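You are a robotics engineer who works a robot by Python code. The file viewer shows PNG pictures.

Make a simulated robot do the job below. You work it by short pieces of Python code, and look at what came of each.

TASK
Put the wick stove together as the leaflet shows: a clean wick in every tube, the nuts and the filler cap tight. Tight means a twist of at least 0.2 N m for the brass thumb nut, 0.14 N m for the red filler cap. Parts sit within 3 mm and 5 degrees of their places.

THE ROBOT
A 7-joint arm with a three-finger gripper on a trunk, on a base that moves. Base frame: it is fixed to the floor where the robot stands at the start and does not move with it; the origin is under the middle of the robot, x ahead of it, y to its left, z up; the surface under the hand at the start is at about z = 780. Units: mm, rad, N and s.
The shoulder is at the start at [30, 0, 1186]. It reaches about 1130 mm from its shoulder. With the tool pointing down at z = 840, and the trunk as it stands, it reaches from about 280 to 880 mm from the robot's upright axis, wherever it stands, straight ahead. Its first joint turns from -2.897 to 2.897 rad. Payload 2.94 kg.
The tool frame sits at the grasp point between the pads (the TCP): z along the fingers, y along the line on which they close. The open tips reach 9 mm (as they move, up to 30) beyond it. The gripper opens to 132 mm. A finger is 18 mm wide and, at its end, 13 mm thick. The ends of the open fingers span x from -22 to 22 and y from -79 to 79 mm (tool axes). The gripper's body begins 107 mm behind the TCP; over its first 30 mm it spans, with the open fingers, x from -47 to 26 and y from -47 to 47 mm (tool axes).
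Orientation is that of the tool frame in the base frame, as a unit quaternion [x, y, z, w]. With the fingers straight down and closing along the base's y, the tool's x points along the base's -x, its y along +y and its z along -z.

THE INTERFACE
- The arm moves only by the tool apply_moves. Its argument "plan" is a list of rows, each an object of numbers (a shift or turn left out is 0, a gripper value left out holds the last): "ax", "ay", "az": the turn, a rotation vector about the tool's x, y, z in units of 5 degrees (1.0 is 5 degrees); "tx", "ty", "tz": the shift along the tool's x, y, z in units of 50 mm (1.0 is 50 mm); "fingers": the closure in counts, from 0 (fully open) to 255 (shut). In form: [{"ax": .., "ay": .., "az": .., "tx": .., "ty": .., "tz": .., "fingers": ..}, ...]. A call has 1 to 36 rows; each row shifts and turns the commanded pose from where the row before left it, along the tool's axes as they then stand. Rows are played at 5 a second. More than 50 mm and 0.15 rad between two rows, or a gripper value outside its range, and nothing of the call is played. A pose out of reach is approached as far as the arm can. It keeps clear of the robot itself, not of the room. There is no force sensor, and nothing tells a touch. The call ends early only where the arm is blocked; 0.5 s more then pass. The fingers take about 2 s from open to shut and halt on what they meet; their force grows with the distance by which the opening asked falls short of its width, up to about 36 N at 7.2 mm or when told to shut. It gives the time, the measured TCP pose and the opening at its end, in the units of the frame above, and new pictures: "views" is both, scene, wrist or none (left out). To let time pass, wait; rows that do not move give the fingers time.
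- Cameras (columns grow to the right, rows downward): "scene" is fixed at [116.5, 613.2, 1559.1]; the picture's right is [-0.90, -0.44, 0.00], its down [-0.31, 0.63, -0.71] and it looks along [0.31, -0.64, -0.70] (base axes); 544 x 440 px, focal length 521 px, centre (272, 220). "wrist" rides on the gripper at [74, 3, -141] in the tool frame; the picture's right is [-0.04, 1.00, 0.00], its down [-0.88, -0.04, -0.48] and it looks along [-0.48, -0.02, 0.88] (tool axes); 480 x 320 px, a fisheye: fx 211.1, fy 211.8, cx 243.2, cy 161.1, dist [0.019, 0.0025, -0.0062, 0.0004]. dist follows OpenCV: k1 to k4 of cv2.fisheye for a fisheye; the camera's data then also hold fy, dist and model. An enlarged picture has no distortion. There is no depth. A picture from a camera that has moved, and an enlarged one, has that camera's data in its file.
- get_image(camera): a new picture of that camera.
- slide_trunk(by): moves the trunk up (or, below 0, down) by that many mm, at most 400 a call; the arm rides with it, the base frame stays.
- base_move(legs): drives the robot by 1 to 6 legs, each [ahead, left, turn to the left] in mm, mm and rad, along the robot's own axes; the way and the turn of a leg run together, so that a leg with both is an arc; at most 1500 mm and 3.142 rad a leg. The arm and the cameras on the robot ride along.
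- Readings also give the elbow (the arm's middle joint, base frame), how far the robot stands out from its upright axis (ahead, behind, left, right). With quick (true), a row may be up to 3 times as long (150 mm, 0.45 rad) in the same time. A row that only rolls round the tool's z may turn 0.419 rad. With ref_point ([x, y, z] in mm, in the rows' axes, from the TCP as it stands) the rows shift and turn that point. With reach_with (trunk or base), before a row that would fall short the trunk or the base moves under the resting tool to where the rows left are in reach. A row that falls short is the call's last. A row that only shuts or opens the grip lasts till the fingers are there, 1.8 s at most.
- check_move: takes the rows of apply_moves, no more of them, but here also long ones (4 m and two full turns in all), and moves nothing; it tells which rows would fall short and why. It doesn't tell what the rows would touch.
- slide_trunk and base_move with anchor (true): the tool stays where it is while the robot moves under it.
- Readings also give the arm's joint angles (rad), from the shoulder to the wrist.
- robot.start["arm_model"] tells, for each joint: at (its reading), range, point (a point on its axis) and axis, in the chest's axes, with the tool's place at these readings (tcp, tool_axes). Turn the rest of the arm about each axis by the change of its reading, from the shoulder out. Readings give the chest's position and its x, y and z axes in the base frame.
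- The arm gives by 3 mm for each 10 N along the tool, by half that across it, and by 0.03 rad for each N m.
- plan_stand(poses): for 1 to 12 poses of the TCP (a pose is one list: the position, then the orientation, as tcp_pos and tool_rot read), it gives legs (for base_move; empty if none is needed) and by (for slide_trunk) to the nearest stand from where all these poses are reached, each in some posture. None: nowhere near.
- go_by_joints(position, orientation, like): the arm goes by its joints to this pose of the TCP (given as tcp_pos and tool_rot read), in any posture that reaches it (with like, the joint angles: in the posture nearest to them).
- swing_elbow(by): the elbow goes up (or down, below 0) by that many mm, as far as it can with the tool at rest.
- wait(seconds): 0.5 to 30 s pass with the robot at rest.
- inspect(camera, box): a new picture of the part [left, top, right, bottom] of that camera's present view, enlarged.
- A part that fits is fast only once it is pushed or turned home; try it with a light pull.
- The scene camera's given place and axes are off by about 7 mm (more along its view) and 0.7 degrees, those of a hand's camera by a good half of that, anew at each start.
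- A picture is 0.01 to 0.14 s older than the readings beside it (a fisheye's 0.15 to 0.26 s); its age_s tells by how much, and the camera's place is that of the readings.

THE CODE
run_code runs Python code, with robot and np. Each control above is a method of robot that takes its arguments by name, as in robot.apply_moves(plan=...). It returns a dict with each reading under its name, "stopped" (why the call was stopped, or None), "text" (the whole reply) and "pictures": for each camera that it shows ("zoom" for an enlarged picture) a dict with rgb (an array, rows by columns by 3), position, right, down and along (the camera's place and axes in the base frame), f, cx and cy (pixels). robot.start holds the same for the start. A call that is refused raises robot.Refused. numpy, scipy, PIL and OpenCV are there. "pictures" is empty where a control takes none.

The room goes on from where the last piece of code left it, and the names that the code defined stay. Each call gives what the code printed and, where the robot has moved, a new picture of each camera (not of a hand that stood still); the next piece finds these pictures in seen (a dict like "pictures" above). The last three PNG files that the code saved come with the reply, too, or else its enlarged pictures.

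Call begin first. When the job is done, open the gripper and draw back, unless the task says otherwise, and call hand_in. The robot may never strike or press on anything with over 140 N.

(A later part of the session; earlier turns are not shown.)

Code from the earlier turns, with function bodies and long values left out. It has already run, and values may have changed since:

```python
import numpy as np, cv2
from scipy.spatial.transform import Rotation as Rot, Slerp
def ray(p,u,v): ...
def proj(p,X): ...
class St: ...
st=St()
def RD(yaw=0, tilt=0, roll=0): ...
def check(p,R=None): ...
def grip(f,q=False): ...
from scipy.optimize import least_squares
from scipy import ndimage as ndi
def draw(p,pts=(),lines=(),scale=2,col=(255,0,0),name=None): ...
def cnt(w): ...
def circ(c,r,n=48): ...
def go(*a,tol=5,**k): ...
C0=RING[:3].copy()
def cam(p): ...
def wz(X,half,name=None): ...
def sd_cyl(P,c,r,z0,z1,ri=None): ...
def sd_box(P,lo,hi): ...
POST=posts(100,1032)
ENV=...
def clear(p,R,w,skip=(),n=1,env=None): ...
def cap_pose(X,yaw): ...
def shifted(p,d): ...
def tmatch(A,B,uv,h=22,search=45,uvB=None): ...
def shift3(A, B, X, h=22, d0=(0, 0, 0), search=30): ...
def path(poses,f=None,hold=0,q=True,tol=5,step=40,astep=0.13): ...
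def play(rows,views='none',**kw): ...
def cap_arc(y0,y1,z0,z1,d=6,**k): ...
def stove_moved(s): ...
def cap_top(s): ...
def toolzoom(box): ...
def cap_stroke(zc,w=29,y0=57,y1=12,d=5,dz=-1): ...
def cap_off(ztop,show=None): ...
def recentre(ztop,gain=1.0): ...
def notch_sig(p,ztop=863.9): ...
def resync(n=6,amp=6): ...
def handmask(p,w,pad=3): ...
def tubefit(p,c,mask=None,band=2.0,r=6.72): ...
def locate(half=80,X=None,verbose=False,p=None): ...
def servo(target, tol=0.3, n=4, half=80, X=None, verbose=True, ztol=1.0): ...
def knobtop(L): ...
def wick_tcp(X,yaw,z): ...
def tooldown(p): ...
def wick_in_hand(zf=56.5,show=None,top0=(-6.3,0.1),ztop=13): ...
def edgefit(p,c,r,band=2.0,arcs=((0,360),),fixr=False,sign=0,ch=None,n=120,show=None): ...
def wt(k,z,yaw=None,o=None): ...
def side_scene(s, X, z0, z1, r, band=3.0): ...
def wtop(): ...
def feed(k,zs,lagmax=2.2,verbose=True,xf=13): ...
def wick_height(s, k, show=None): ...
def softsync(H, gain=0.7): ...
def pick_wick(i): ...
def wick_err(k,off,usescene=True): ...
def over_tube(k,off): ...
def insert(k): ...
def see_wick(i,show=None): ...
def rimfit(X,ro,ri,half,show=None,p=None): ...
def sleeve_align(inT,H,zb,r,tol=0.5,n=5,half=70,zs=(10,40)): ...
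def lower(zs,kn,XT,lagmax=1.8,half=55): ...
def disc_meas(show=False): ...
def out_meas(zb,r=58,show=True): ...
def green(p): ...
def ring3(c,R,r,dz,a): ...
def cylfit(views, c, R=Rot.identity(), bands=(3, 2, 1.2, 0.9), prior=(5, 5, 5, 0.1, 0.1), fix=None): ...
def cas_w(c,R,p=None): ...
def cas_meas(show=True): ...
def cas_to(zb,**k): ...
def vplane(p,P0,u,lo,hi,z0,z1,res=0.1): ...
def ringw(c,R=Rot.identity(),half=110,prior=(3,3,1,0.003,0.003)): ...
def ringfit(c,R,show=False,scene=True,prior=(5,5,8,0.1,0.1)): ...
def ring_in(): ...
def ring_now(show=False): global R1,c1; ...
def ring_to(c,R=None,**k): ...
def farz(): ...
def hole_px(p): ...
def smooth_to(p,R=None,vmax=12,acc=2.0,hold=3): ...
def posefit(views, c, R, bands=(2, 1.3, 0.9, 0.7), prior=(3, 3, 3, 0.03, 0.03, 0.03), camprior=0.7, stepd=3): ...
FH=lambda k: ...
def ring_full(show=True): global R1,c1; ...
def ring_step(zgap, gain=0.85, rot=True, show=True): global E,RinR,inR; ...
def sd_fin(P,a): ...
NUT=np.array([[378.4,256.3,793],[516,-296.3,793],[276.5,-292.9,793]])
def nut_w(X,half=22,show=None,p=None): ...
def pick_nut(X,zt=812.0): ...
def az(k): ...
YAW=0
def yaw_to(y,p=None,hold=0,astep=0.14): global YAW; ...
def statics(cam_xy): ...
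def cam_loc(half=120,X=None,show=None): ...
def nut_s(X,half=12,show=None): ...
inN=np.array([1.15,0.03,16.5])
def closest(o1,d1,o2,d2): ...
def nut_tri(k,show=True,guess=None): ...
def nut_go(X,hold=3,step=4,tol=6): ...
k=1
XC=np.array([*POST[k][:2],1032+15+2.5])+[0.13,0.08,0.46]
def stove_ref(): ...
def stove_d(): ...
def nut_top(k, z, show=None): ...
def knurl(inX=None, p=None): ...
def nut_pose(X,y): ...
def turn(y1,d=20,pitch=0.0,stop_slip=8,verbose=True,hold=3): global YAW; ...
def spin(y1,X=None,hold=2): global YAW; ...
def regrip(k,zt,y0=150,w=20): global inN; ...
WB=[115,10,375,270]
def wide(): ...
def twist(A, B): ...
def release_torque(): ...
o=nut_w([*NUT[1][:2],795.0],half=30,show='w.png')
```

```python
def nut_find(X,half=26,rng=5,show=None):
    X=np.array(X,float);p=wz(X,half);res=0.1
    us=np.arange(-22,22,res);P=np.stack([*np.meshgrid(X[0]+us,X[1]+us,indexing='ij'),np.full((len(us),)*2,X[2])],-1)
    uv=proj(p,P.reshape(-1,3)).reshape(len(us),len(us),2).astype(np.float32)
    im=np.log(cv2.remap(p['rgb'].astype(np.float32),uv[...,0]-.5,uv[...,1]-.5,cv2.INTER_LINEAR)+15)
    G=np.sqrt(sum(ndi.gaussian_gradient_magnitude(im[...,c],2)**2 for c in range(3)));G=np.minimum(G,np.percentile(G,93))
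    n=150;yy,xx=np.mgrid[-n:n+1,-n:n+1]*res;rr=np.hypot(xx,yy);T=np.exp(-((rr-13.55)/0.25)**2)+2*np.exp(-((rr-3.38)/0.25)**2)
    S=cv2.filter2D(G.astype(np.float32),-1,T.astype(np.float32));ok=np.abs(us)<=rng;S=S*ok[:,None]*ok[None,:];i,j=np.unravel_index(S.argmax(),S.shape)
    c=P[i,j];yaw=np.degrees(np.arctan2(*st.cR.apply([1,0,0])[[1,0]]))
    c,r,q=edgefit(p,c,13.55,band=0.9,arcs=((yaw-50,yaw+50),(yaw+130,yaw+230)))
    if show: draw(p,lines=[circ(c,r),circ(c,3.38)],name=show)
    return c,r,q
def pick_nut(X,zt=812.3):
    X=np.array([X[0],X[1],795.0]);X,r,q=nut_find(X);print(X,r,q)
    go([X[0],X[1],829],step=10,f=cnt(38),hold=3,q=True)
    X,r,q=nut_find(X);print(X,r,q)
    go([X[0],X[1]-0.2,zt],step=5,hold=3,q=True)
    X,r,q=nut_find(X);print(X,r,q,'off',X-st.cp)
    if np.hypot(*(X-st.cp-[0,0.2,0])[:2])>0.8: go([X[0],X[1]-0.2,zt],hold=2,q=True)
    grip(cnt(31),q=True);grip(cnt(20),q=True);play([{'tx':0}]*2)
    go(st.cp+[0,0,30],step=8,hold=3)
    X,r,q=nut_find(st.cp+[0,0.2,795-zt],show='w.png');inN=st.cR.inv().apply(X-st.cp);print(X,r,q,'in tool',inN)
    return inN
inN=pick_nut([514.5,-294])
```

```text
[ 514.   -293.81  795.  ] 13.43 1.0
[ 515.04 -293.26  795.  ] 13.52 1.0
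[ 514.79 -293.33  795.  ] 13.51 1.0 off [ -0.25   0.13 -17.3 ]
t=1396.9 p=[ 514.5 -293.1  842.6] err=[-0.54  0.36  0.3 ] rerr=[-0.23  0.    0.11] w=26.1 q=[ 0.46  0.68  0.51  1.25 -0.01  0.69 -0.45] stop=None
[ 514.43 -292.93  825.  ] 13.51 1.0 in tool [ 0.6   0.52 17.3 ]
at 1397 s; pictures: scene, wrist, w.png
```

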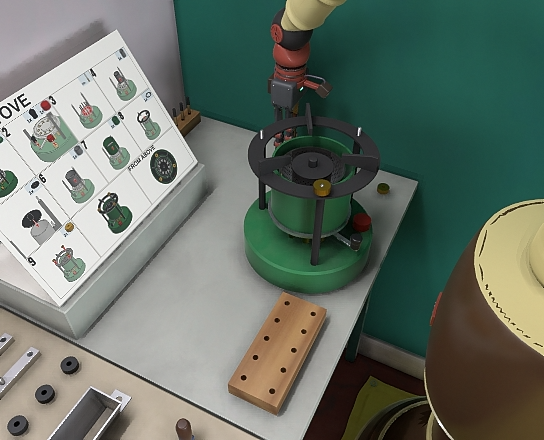

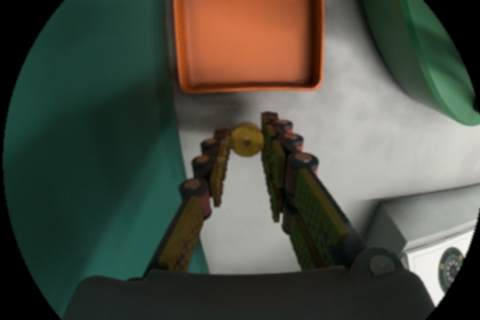

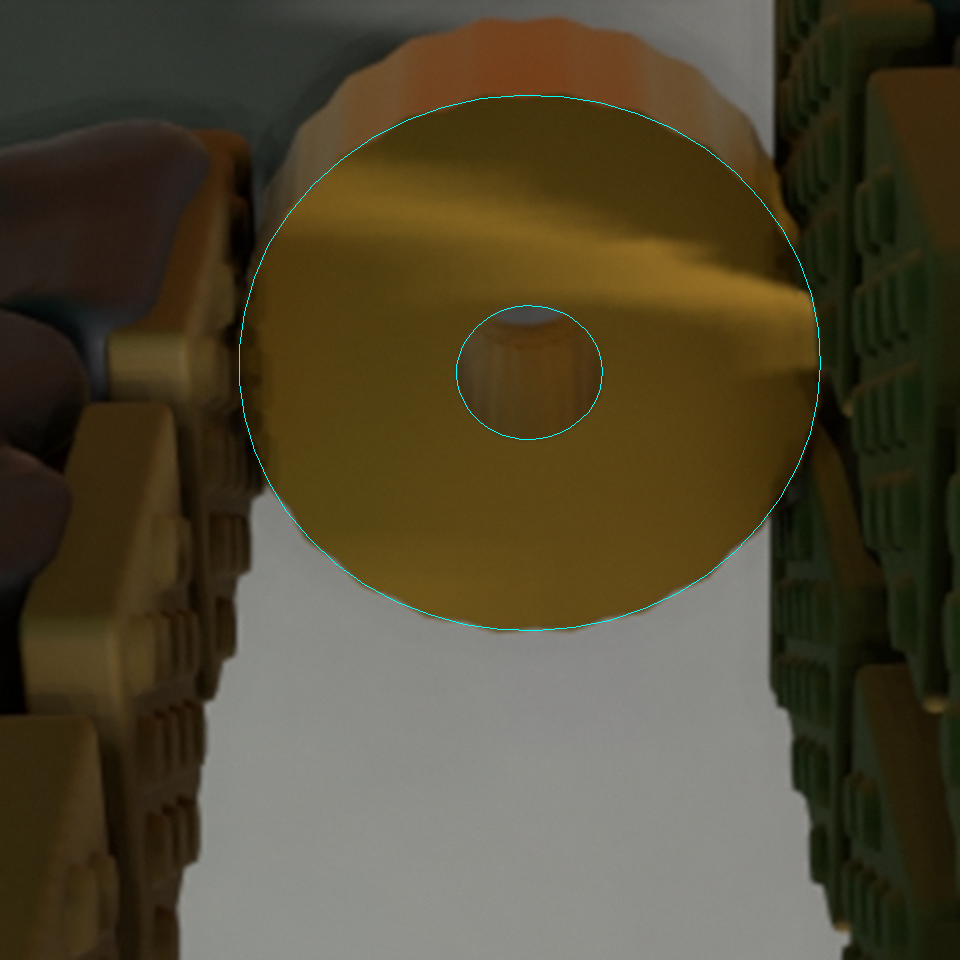

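```python
def to_stud(k):
    global XC,inN
    yaw_to(az(k),[*POST[k][:2],1125])
    resync()
    XC=np.array([*POST[k][:2],1056.]);nut_go(XC,step=15)
    Es=[]
    X,dc=nut_tri(k);inN=0.5*(inN+st.cR.inv().apply(X-dc-st.cp));Es.append(X-XC)
    for z in (1052,1050):
        XC=np.array([*POST[k][:2],z])-np.mean(Es,0);nut_go(XC);X,dc=nut_tri(k);Es.append(X-XC)
    return np.mean(Es,0)
go([st.cp[0],st.cp[1]+8,900],step=20,q=True)
go([st.cp[0],st.cp[1],1125],step=30,q=True)
k=0;off=to_stud(k);print(off,inN)
```

```text
resync [ 0.18  1.83 -0.35] [-0.26 -0.2  -0.16]
nut-stud [ 0.35  0.73 23.78] top 1055.78 gap 0.42 q 1.0 1.0 r 3.37 3.37 | dc [ 0.67  0.85 -0.41] 112 in tool [ 0.57  0.86 17.11] | read [-1.2  1.2 -0.5]
nut-stud [-0.21  0.45 20.34] top 1052.34 gap 0.85 q 1.0 1.0 r 3.36 3.37 | dc [0.48 1.29 0.13] 134 in tool [ 0.54  1.05 17.21] | read [-1.4  0.8 -0. ]
nut-stud [-0.06 -0.11 17.61] top 1049.61 gap 0.24 q 1.0 1.0 r 3.36 3.37 | dc [ 0.31  0.72 -0.23] 110 in tool [ 0.43  0.74 17.41] | read [-0.4  0.1 -0.9]
[ 0.23  0.91 -0.18] [ 0.59  0.69 17.2 ]
at 1412 s; pictures: scene, wrist, s.png, w.png
```

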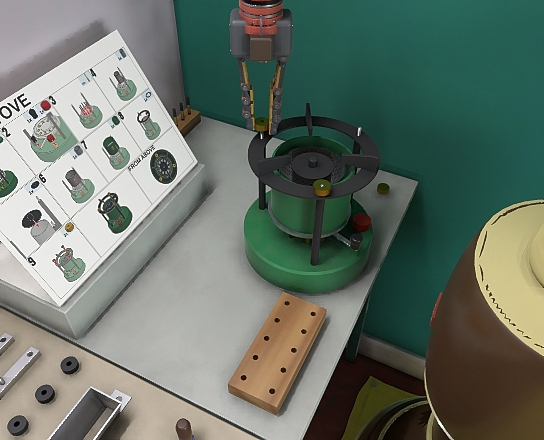

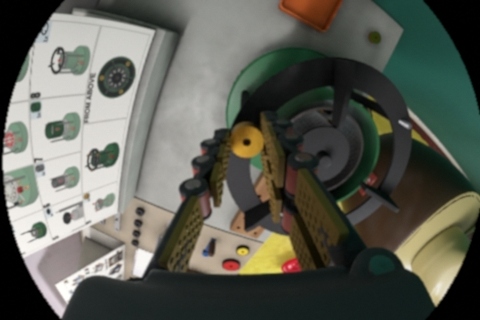

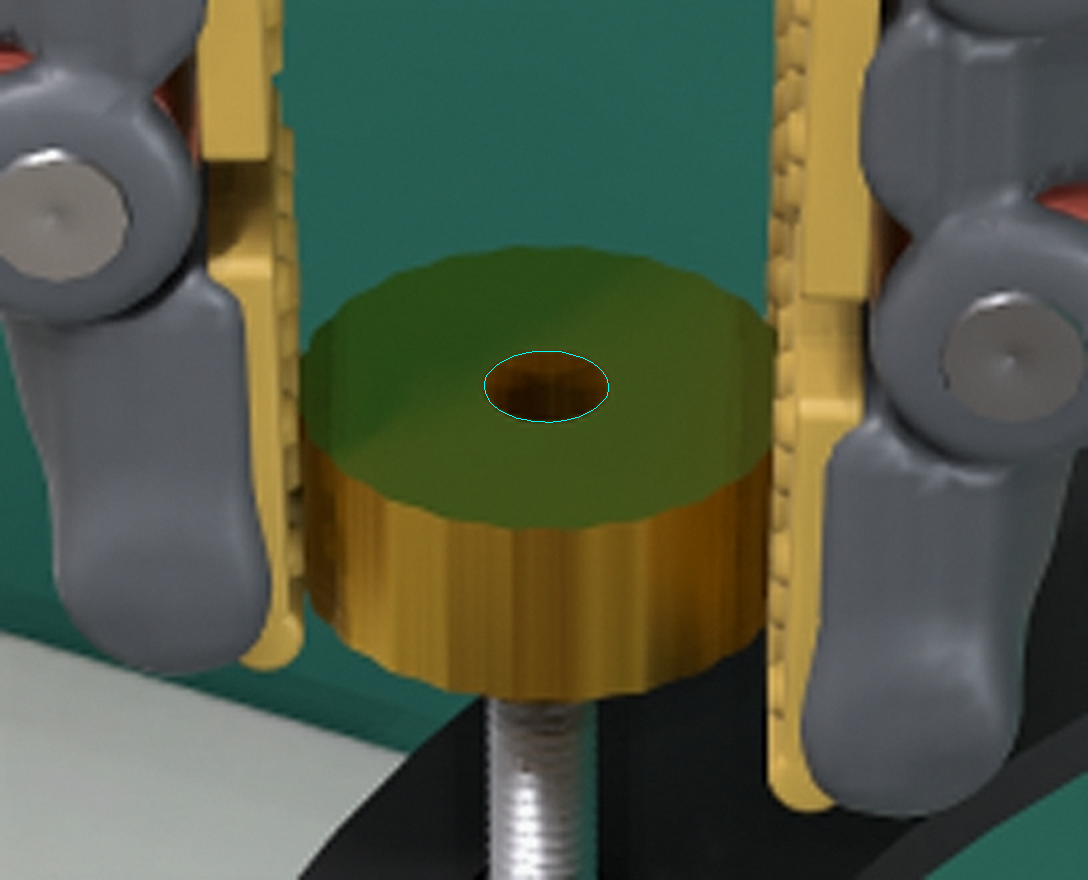

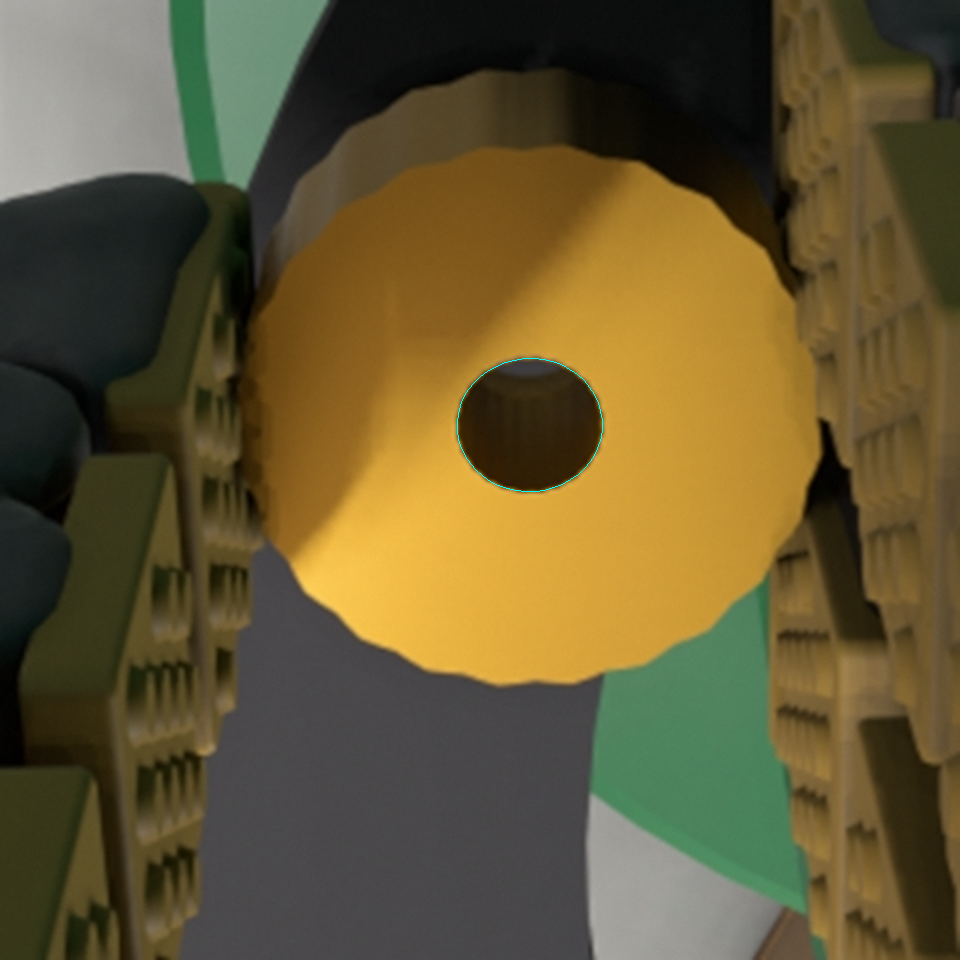

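```python
def seat_nut(k,off):
    global XC
    st.cp=st.cp+off;XC=np.array([*POST[k][:2],1050.])
    zt=None
    for z in (1046,1043.5,1041,1038,1035.5,1033.8,1032.3):
        XC[2]=z;nut_go(XC);o=nut_top(k,max(z,1033.7),'s.png');zt=o[0];print(z,o,(st.p-st.cp).round(1))
        if zt-z>1.8: break
    print(stove_d());return zt
zt=seat_nut(k,off)
if 1033<zt<1034.6:
    XC[2]=1032.5
    print(turn(az(k)-180,d=30,pitch=1.0));print(nut_top(k,1033.2,'s.png'))
pw=wz(st.cp+st.cR.apply(inN),22,'w.png')
```

```text
1046 (1046.13, 0.17, 0.69) [-1.7  0.5 -0.5]
1043.5 (1043.78, 0.04, 0.63) [ 0.4 -1.1  0.3]
1041 (1040.54, -0.07, 0.62) [ 0.4  0.1 -0.6]
1038 (1037.97, -0.09, 0.68) [-1.3  0.   1. ]
1035.5 (1035.55, 0.28, 0.66) [ 0.5 -1.1  0.5]
1033.8 (1034.01, -0.04, 0.97) [-1.1 -0.9  2.3]
1032.3 (1034.01, -0.05, 0.99) [-1.1 -0.9  3.8]
[(0.01, 0.1, 1.0), (0.01, 0.05, 0.94), (-0.09, 0.03, 1.0)]
 yaw   87.2 slip   0.4 amp 0.16 lag  0.26 read [-1.1 -0.8  3.7] in [ 0.43  0.69 17.2 ] stove 0.09 w 25.8 q7 -1.644
 yaw   57.2 slip   0.2 amp 0.17 lag  0.00 read [-0.9  0.4  1.9] in [ 0.39  0.7  17.2 ] stove 0.09 w 25.8 q7 -1.117
 yaw   27.2 slip   0.7 amp 0.16 lag  0.31 read [-0.7  0.5  1.7] in [ 0.57  0.76 17.2 ] stove 0.09 w 25.8 q7 -0.593
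 yaw   -2.8 slip   0.6 amp 0.16 lag  0.02 read [0.  0.2 1.4] in [ 0.51  0.79 17.2 ] stove 0.09 w 25.8 q7 -0.072
 yaw  -32.8 slip   0.7 amp 0.16 lag  0.14 read [-0.   0.2  1.4] in [ 0.46  0.81 17.2 ] stove 0.10 w 25.8 q7 0.447
 yaw  -62.8 slip   0.7 amp 0.16 lag  0.10 read [0.  0.  2.3] in [ 0.43  0.69 17.2 ] stove 0.10 w 25.8 q7 0.974
(None, np.float64(0.7188824564069645))
(1033.51, -0.04, 0.94)
at 1428 s; pictures: scene, wrist, s.png, w.png
```

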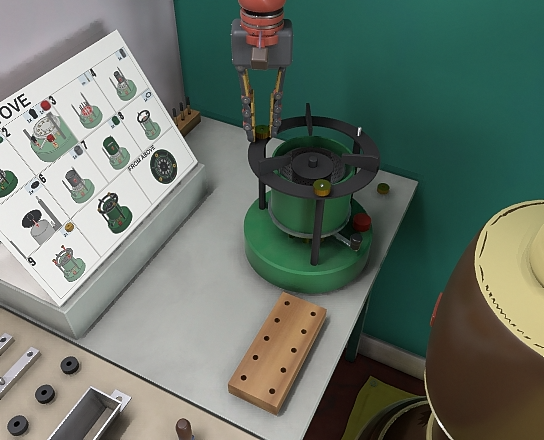

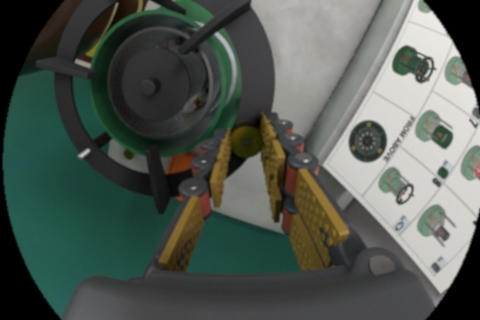

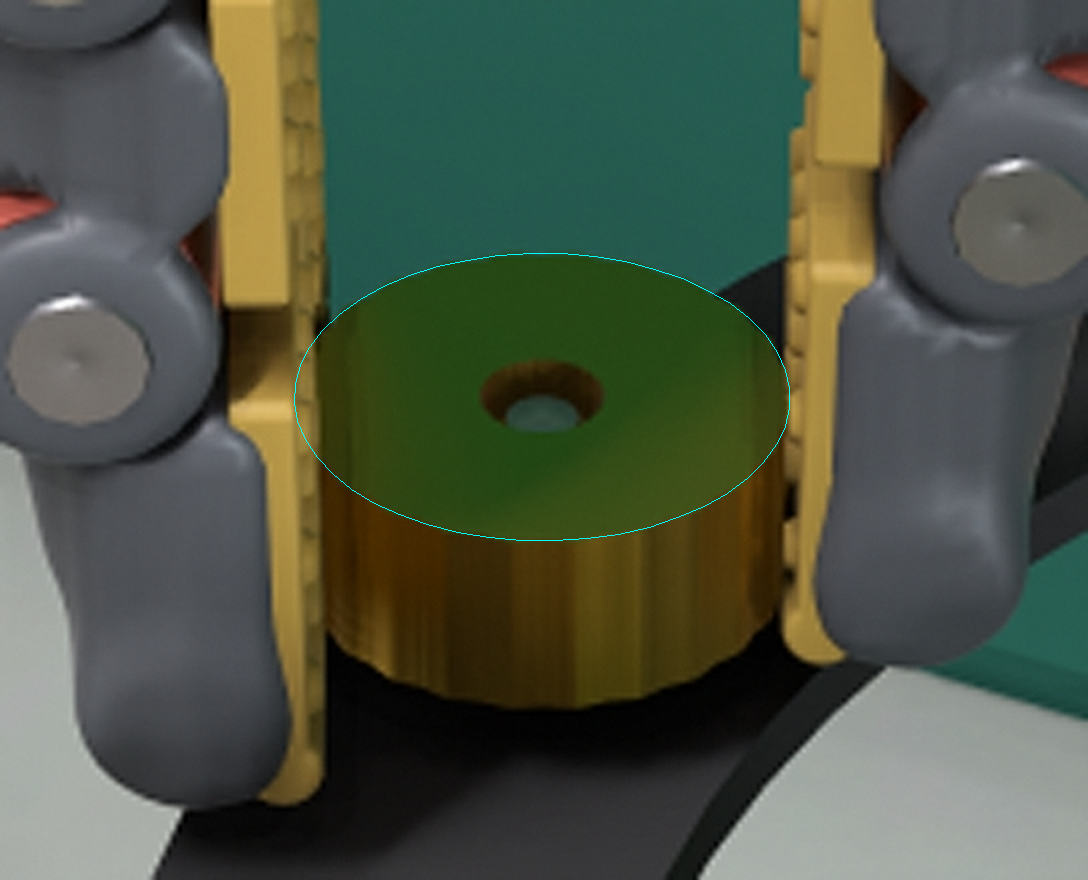

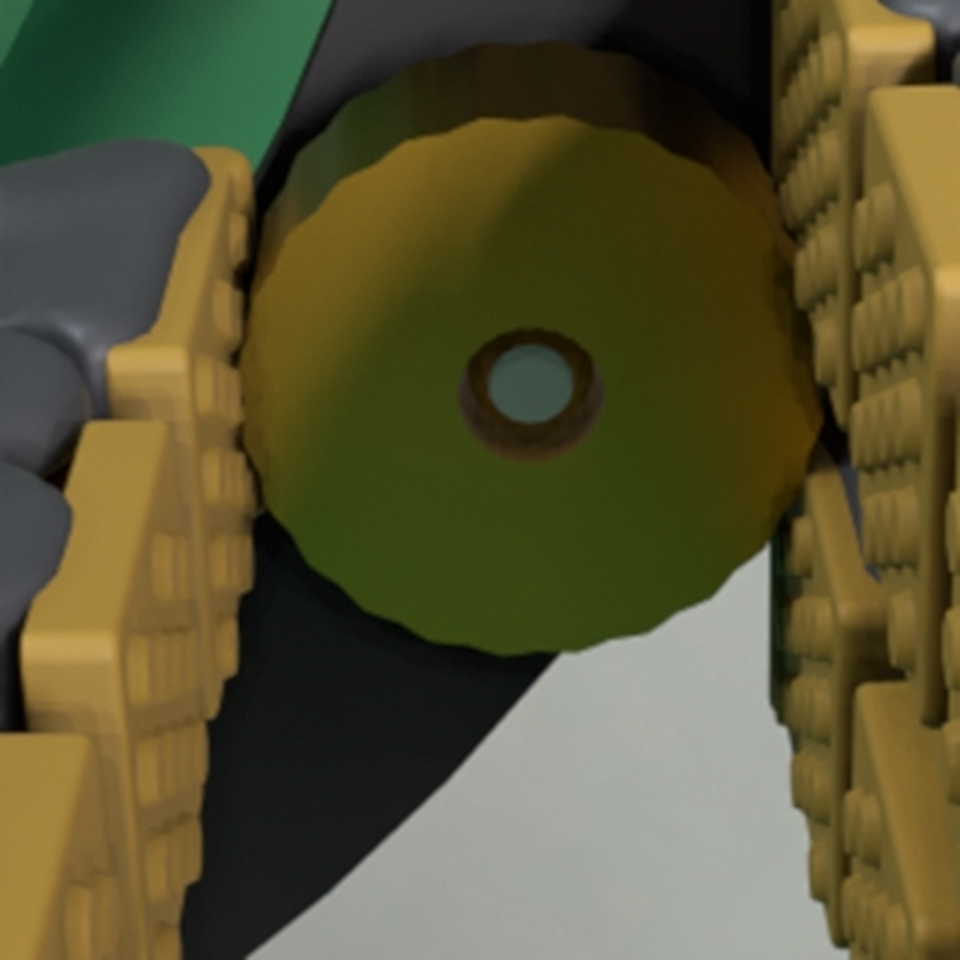

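```python
XC[2]=1033.0
print(turn(-150,d=22,pitch=1.0,verbose=False))
zt=1033.25
for j in range(2):
    zt=regrip(k,zt);XC[2]-=0.5
    o=turn(-150,d=20,pitch=1.0,verbose=False,stop_slip=4);print(o,YAW,(st.p-st.cp).round(1),stove_d());zt-=0.83
    if o[0]: break
pw=wz(st.cp+st.cR.apply(inN),22,'w.png')
```

```text
(None, np.float64(0.24255073250260217))
regrip: top (1033.29, -0.05, 0.9) dc [-0.33 -0.83 -0.41] seen [ 0.56 -0.08 17.3 ] then [ 0.6   0.62 17.3 ] XC [0.   0.   1.59] w 25.5
(None, np.float64(0.9274510524541837)) -150.0 [-1.5  0.1  0.8] [(0.03, 0.12, 1.0), (0.03, 0.05, 0.94), (-0.09, 0.03, 1.0)]
regrip: top (1032.44, -0.06, 0.93) dc [-0.03 -0.26 -0.58] seen [ 0.14  0.14 17.3 ] then [ 0.3   0.01 17.3 ] XC [0.   0.   0.74] w 25.3
(None, np.float64(1.5273336066034462)) -150.0 [-0.1  0.2  0.5] [(0.04, 0.09, 1.0), (0.03, 0.05, 0.94), (-0.07, 0.03, 1.0)]
at 1505 s; pictures: scene, wrist, w.png
```

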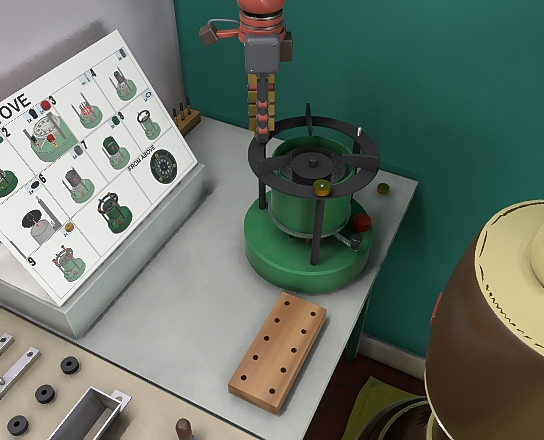

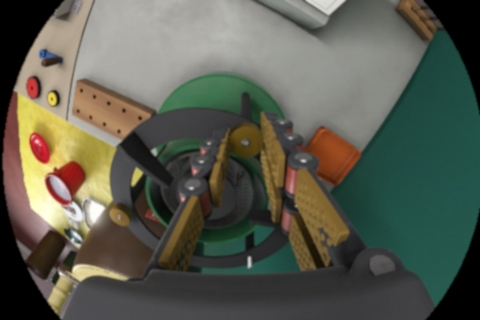

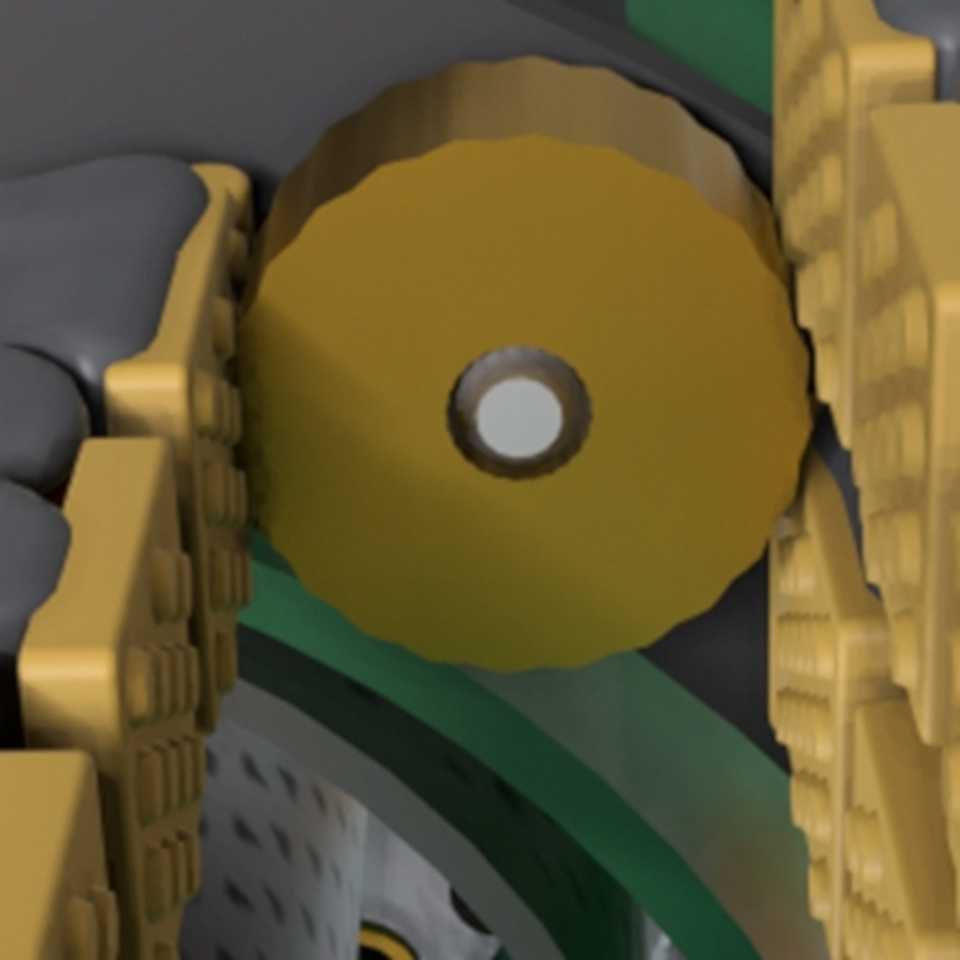

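```python
zt=regrip(k,zt,w=8);XC[2]-=0.5
o=turn(-50,d=20,pitch=1.0,verbose=False,stop_slip=4);print(o,YAW)
o=turn(-150,d=5,pitch=0.5,stop_slip=20);print(o,YAW)
release_torque()
pw=wz(st.cp+st.cR.apply(inN),22,'w.png')
```

```text
regrip: top (1031.6, -0.03, 0.93) dc [-0.61 -0.69 -0.47] seen [ 0.66  0.23 17.3 ] then [-0.1   0.57 17.3 ] XC [ 0.25 -0.22 -0.1 ] w 25.6
(None, np.float64(0.16357921088896)) -50.0
 yaw  -55.0 slip  -0.0 amp 0.16 lag -0.54 read [-0.1  0.3 -0.8] in [ 0.1   0.58 17.3 ] stove 0.07 w 25.6 q7 0.85
 yaw  -60.0 slip   0.1 amp 0.14 lag -0.51 read [-0.2  0.2 -0.8] in [ 0.11  0.6  17.3 ] stove 0.07 w 25.6 q7 0.935
 yaw  -65.0 slip   0.1 amp 0.16 lag -0.50 read [-0.2  0.3 -0.8] in [ 0.14  0.53 17.3 ] stove 0.07 w 25.6 q7 1.021
 yaw  -70.0 slip   0.3 amp 0.14 lag -0.37 read [-0.2  0.4 -0.8] in [-0.01  0.52 17.3 ] stove 0.07 w 25.6 q7 1.114
 yaw  -75.0 slip   0.6 amp 0.16 lag -0.37 read [-0.2  0.5 -0.8] in [-0.04  0.45 17.3 ] stove 0.07 w 25.6 q7 1.201
 yaw  -80.0 slip   1.0 amp 0.14 lag -0.43 read [-0.2  0.6 -0.7] in [-0.1   0.44 17.3 ] stove 0.07 w 25.6 q7 1.29
 yaw  -85.0 slip   1.4 amp 0.16 lag -0.22 read [-0.2  0.7 -0.7] in [-0.16  0.4  17.3 ] stove 0.07 w 25.6 q7 1.374
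 yaw  -90.0 slip   1.3 amp 0.16 lag -0.40 read [-1.5  0.1 -0.7] in [-0.19  0.4  17.3 ] stove 0.07 w 25.6 q7 1.463
 yaw  -95.0 slip   2.3 amp 0.16 lag -0.27 read [-1.3  0.3 -0.7] in [-0.37  0.34 17.3 ] stove 0.08 w 25.6 q7 1.546
 yaw -100.0 slip   2.5 amp 0.16 lag -0.46 read [-1.3  0.4 -0.7] in [-0.42  0.29 17.3 ] stove 0.08 w 25.6 q7 1.637
 yaw -105.0 slip   3.5 amp 0.16 lag -0.53 read [-1.2  1.  -0.8] in [-0.7   0.28 17.3 ] stove 0.08 w 25.6 q7 1.731
 yaw -110.0 slip   4.3 amp 0.16 lag -0.04 read [-1.1  1.  -0.8] in [-0.7   0.27 17.3 ] stove 0.08 w 25.6 q7 1.808
 yaw -115.0 slip   5.5 amp 0.16 lag -0.32 read [-0.8  1.2 -0.8] in [-0.91  0.09 17.3 ] stove 0.08 w 25.6 q7 1.895
 yaw -120.0 slip   7.8 amp 0.15 lag -0.25 read [ 1.1 -0.2 -0.3] in [-1.01  0.01 17.3 ] stove 0.08 w 25.6 q7 1.986
 yaw -125.0 slip   8.0 amp 0.15 lag -0.23 read [ 1.1 -0.3 -0.3] in [-1.01  0.01 17.3 ] stove 0.08 w 25.6 q7 2.072
 yaw -130.0 slip   8.3 amp 0.16 lag -0.31 read [ 1.  -0.4 -0.3] in [-0.88  0.03 17.3 ] stove 0.08 w 25.6 q7 2.154
 yaw -135.0 slip   9.1 amp 0.16 lag -0.23 read [ 1.1 -0.5 -0.3] in [-0.89  0.01 17.3 ] stove 0.08 w 25.6 q7 2.241
 yaw -140.0 slip   9.8 amp 0.16 lag -0.23 read [ 1.2 -0.5 -0.3] in [-0.93 -0.06 17.3 ] stove 0.08 w 25.6 q7 2.33
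 yaw -145.0 slip   9.9 amp 0.15 lag -0.20 read [ 1.1 -0.6 -0.3] in [-0.81 -0.05 17.3 ] stove 0.08 w 25.6 q7 2.414
 yaw -150.0 slip  10.6 amp 0.16 lag -0.09 read [ 1.2 -0.6 -0.3] in [-0.9  -0.07 17.3 ] stove 0.09 w 25.6 q7 2.503
(None, np.float64(10.63088081062758)) -150.0
spring back (array([-0.09,  0.03, -0.61]), array([ 0.02, -0.81, -0.31]), 42, 0.101) reading [-0.    0.   -0.47] -> 0.35 N m; rib phase 5.5 -> 5.4
at 1555 s; pictures: scene, wrist, w.png
```

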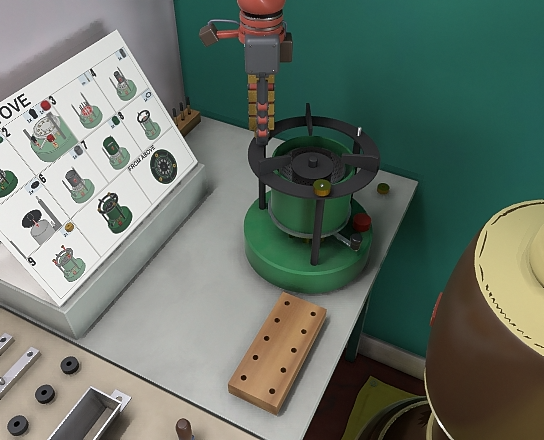

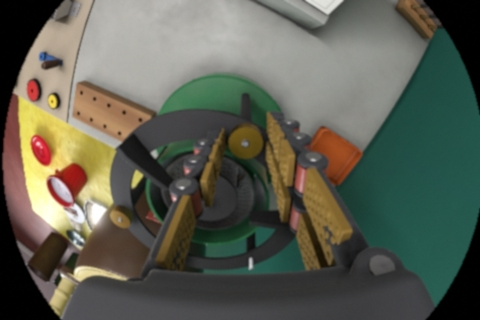

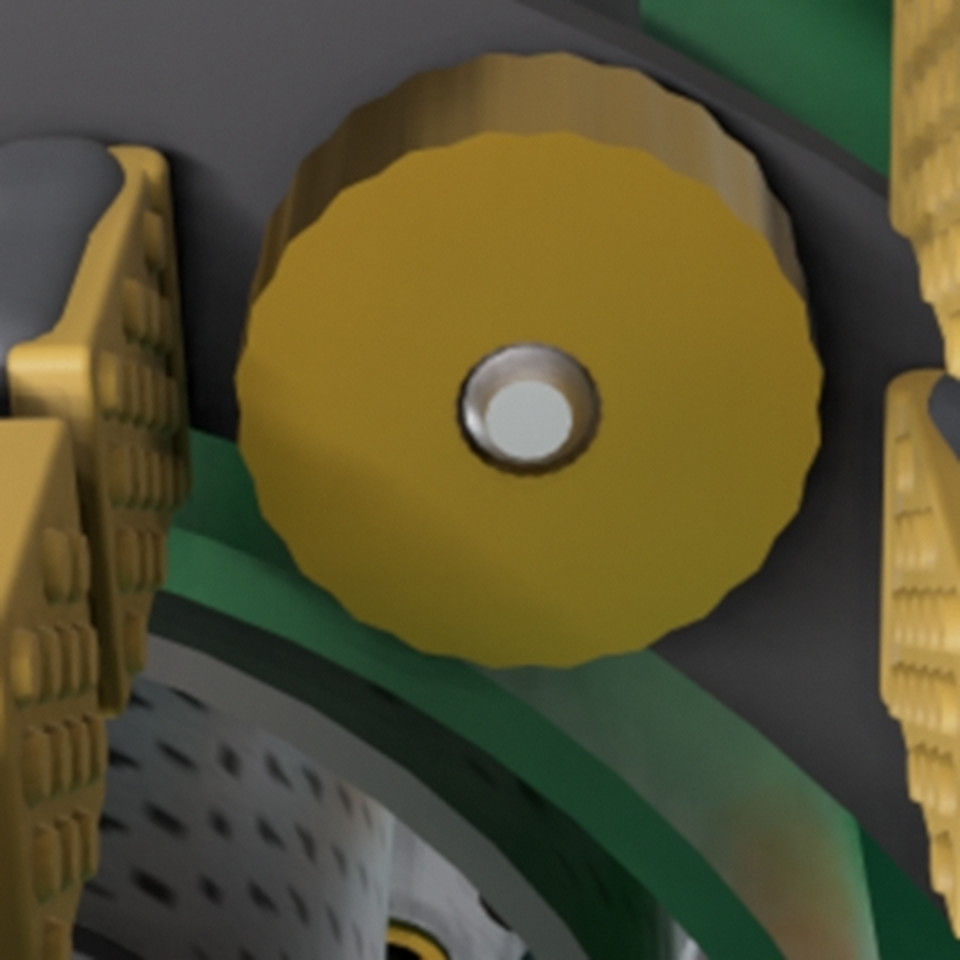

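```python
zt=regrip(k,1031.0,y0=140,w=8)
print('baseline lag',np.degrees((st.R*st.cR.inv()).as_rotvec())[2])
o=turn(80,d=5,pitch=0,stop_slip=14);print(o,YAW)
release_torque()
spin(az(k),hold=3);print(nut_top(k,1031,'s.png'))
```

```text
regrip: top (1031.0, -0.03, 0.88) dc [ 0.17 -0.31 -0.42] seen [ 0.68  0.61 17.3 ] then [-0.01  0.08 17.3 ] XC [ 0.1  -0.41 -0.7 ] w 25.5
baseline lag -0.9645883160755356
 yaw  135.0 slip   4.6 amp 0.16 lag -0.54 read [0.5 0.1 0.2] in [-0.27  0.2  17.3 ] stove 0.09 w 25.5 q7 -2.461
 yaw  130.0 slip   9.1 amp 0.15 lag -0.57 read [0.6 0.4 0.3] in [-0.04  0.57 17.3 ] stove 0.09 w 25.5 q7 -2.374
 yaw  125.0 slip  13.6 amp 0.17 lag -0.69 read [0.7 0.5 0.3] in [ 0.    0.62 17.3 ] stove 0.09 w 25.5 q7 -2.283
 yaw  120.0 slip  18.5 amp 0.15 lag -0.26 read [-0.2  1.  -0.9] in [-0.14  0.59 17.3 ] stove 0.09 w 25.5 q7 -2.206
('slip', np.float64(18.457922795103507)) 120.0
spring back (array([-0.04,  0.1 , -0.58]), array([-0.95, -0.89,  0.34]), 95, 0.095) reading [-0.2   0.12 -0.51] -> 0.34 N m; rib phase 3.8 -> 3.7
(1031.01, -0.01, 0.94)
at 1577 s; pictures: scene, wrist, s.png
```

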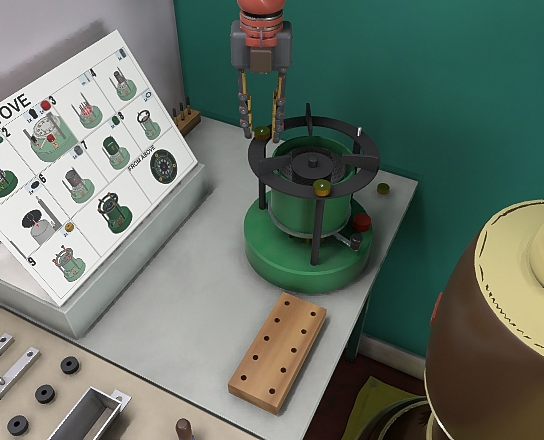

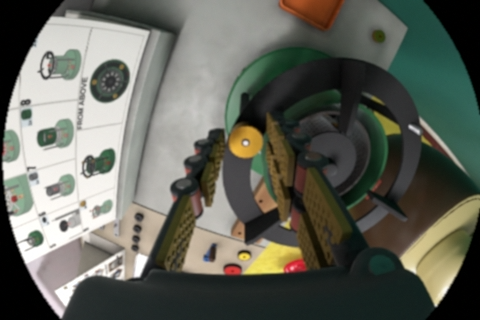

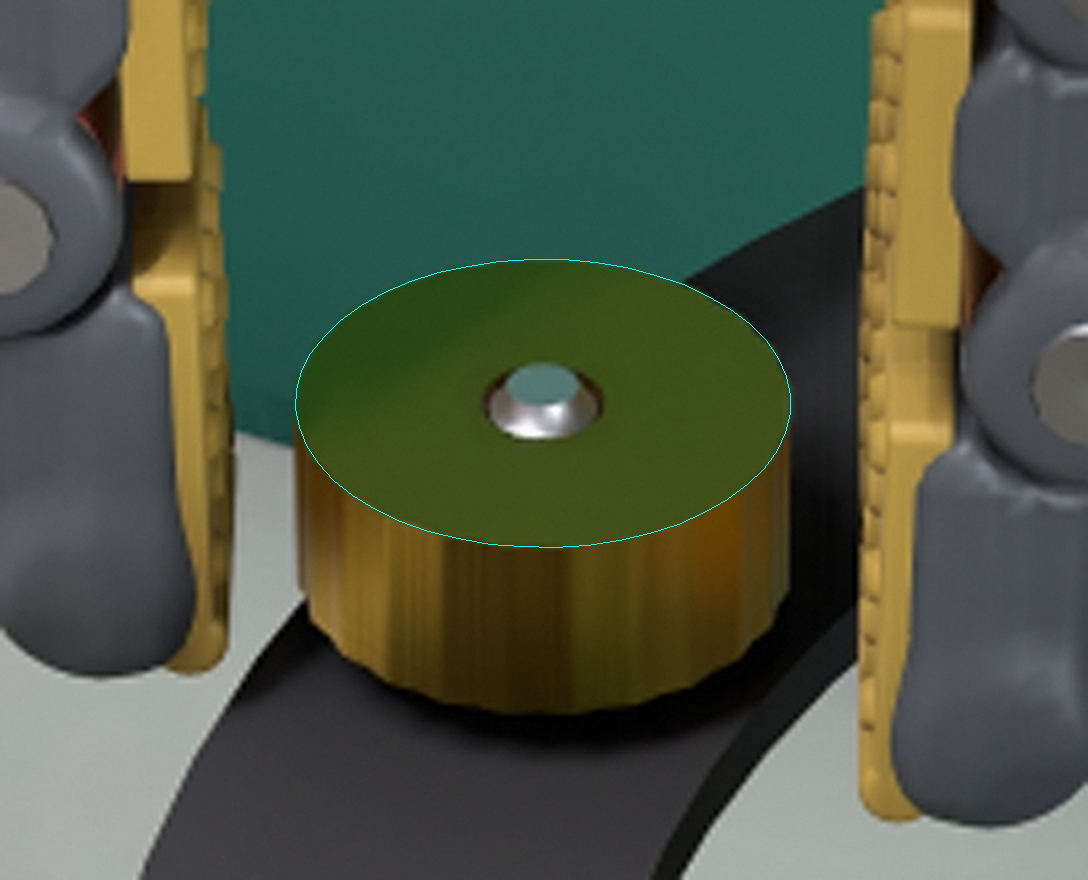

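```python
go([st.cp[0],st.cp[1],1125],step=15,q=True)
yaw_to(0,[380,-200,1130])
go([276,-280,1125],RD(0),step=35,f=cnt(38),q=True)
print(min(clear(np.array([275.5,-290.5,z]),RD(0),38,skip=('table',)) for z in range(812,1125,10)))
check([276,-290,812])
go([276,-280,900],step=30,q=True)
resync(amp=5)
go([275.5,-290.5,850],step=20,hold=3)
print(nut_find([275.5,-290.5,795],half=30,show='w.png'))
print(robot.wait(seconds=0.5)['text'])
```

```text
time_s: 1583.7
tcp_pos: [270.8, -277.5, 1123.9]
tool_rot: [0.007, 1.0, 0.005, 0.0]
gripper_width: 37.8
joint angles: [0.675, -0.129, 0.497, 1.831, 0.009, 0.946, -0.663]
elbow: [-11.0, -55.5, 1599.4]
joints allow a turn about the tool's z of: [3.665, -2.269]
trunk travel left (down, up): [-250.0, 290.0]
robot x, y, heading: [-111.5, 2.0, 0.002]
stands out: [447.0, 286.0, 273.0, 345.0]
chest position: [-108.9, -0.7, 1186.7]
chest axes: [[1.0, 0.0017, -0.0014], [-0.0017, 1.0, 0.0003], [0.0014, -0.0003, 1.0]]
Traceback (most recent call last):
  File "code162", line 3, in <module>
    go([276,-280,1125],RD(0),step=35,f=cnt(38),q=True)
    ~~^^^^^^^^^^^^^^^^^^^^^^^^^^^^^^^^^^^^^^^^^^^^^^^^
  File "code32", line 6, in go
    print(r['text']); raise RuntimeError('off target')
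                      ^^^^^^^^^^^^^^^^^^^^^^^^^^^^^^^^
RuntimeError: off target
at 1584 s; pictures: scene, wrist
```

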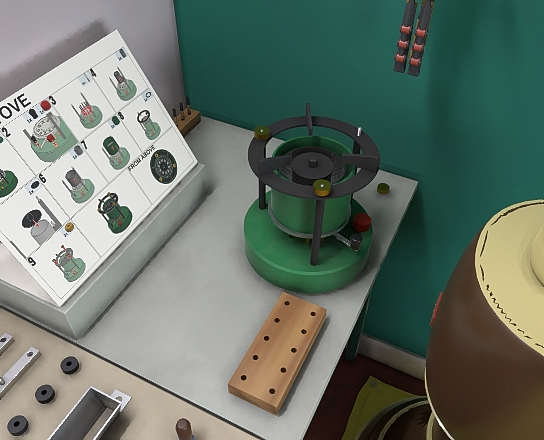

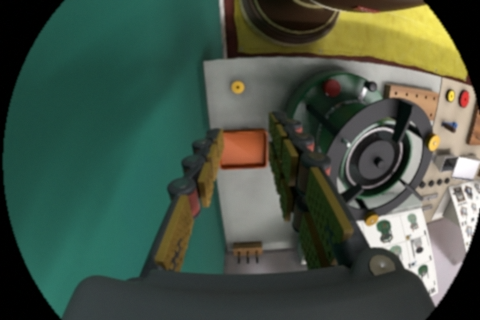

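```python
st.cp=st.p.copy();st.cR=st.R
go([276,-280,1120],RD(0),q=True);resync(amp=5);YAW=0
print(min(clear(np.array([275.5,-290.5,z]),RD(0),38,skip=('table',)) for z in range(812,1125,10)))
check([276,-290,812])
go([276,-280,900],step=30,q=True)
resync(amp=5)
go([275.5,-290.5,850],step=20,hold=3)
print(nut_find([275.5,-290.5,795],half=30,show='w.png'))
print(robot.wait(seconds=0.5)['text'])
```

```text
resync [1.61 0.65 0.37] [-0.38  0.    0.  ]
(24.5, 'body', 'sidewall')
every row is in reach
resync [-1.2  -0.77  0.68] [ 0.1   0.31 -0.04]
t=1597.6 p=[ 275.3 -288.7  849.2] err=[-0.2  1.8 -0.8] rerr=[-0.11 -0.34  0.  ] w=37.8 q=[ 0.69  0.23  0.79  1.74  0.01  0.37 -0.69] stop=None
(array([ 275.77, -290.51,  795.  ]), 13.59, 1.0)
time_s: 1598.1
tcp_pos: [275.3, -288.7, 849.2]
tool_rot: [0.0, 1.0, -0.001, 0.003]
gripper_width: 37.8
joint angles: [0.688, 0.234, 0.785, 1.742, 0.005, 0.374, -0.691]
elbow: [123.1, -169.5, 1481.6]
trunk travel left (down, up): [-250.0, 290.0]
robot x, y, heading: [-111.5, 2.0, 0.002]
stands out: [449.0, 286.0, 273.0, 355.0]
chest position: [-108.2, -2.6, 1187.4]
chest axes: [[1.0, 0.0016, -0.0017], [-0.0016, 1.0, 0.0007], [0.0017, -0.0007, 1.0]]
at 1598 s; pictures: scene, wrist, w.png
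```

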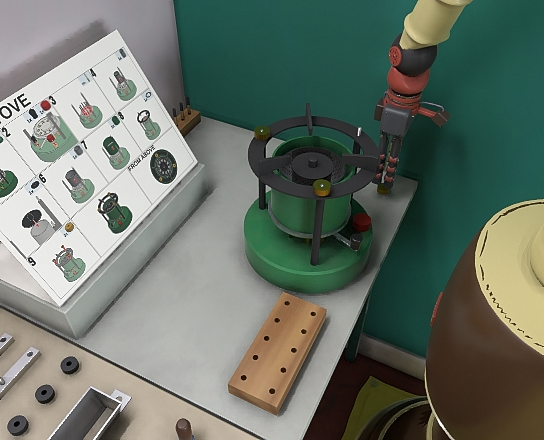

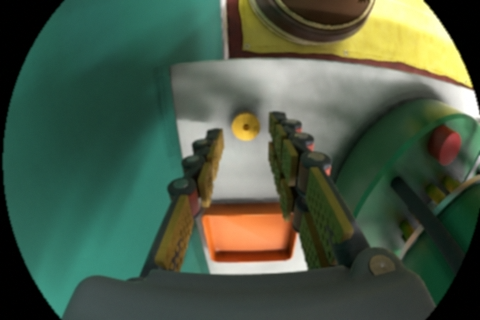

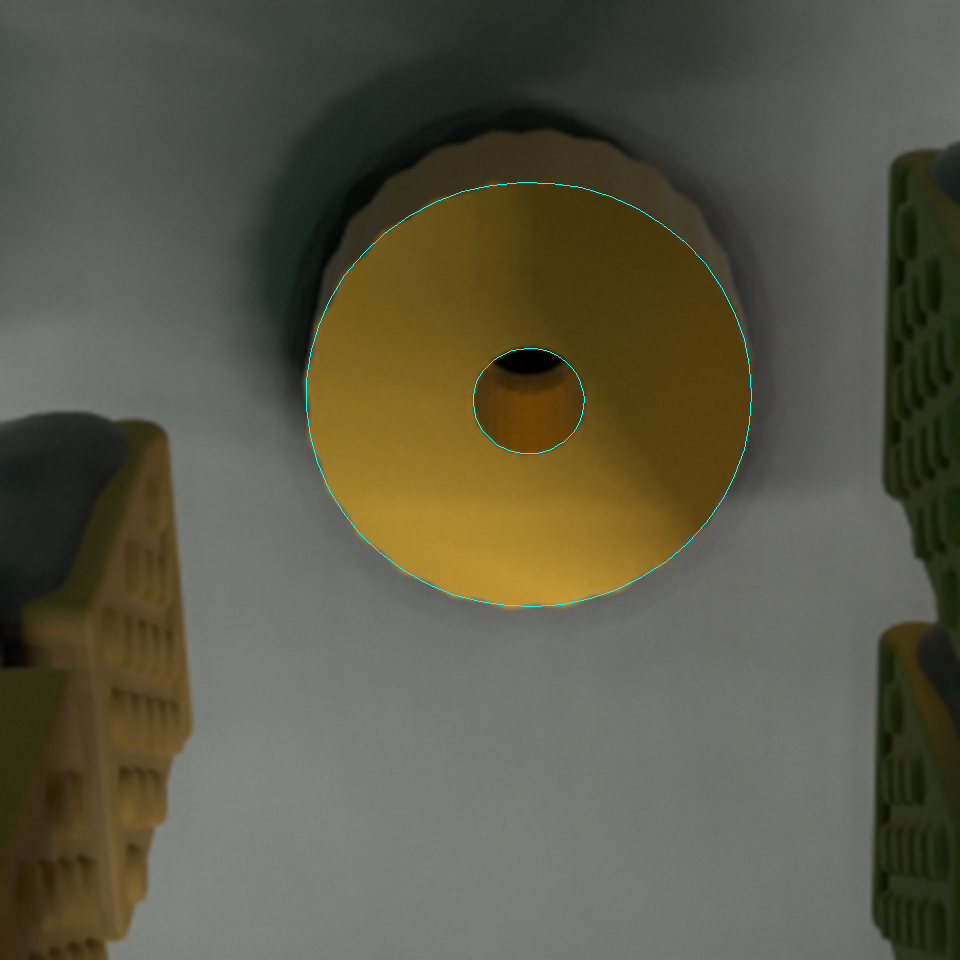

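```python
inN=pick_nut([275.8,-290.5])
go([st.cp[0],st.cp[1]+8,900],step=20,q=True)
go([st.cp[0],st.cp[1],1125],step=30,q=True)
k=2;off=to_stud(k);print(off,inN)
```

```text
[ 276.11 -290.38  795.  ] 13.55 1.0
[ 276.17 -289.92  795.  ] 13.56 1.0
[ 275.88 -289.43  795.  ] 13.56 1.0 off [ -0.29   0.69 -17.3 ]
t=1605.1 p=[ 275.6 -290.4  842. ] err=[-0.57 -0.28 -0.3 ] rerr=[ 0.   -0.11  0.  ] w=26.0 q=[ 0.69  0.25  0.79  1.73  0.01  0.37 -0.69] stop=None
[ 276.12 -289.58  825.  ] 13.57 1.0 in tool [ 0.05  0.54 17.3 ]
resync [ 0.35  1.65 -1.15] [-0.22  0.05  0.22]
nut-stud [-0.66 -1.35 24.73] top 1056.73 gap 0.05 q 1.0 1.0 r 3.4 3.39 | dc [-0.89 -0.79 -0.6 ] 129 in tool [ 0.64  0.46 15.97] | read [-0.9 -1.8  0.1]
nut-stud [ 0.07  0.64 19.4 ] top 1051.4 gap 0.06 q 1.0 1.0 r 3.39 3.37 | dc [-0.63 -0.59 -0.12] 121 in tool [ 0.47  0.5  16.39] | read [-0.8 -1.   0.7]
nut-stud [ 0.29  0.05 17.75] top 1049.75 gap 0.12 q 1.0 1.0 r 3.4 3.37 | dc [-0.37 -0.77 -0.27] 129 in tool [ 0.56  0.52 16.18] | read [-0.4 -0.8 -0.5]
[-0.53 -1.01  0.35] [ 0.35  0.5  16.63]
at 1621 s; pictures: scene, wrist, s.png, w.png
```

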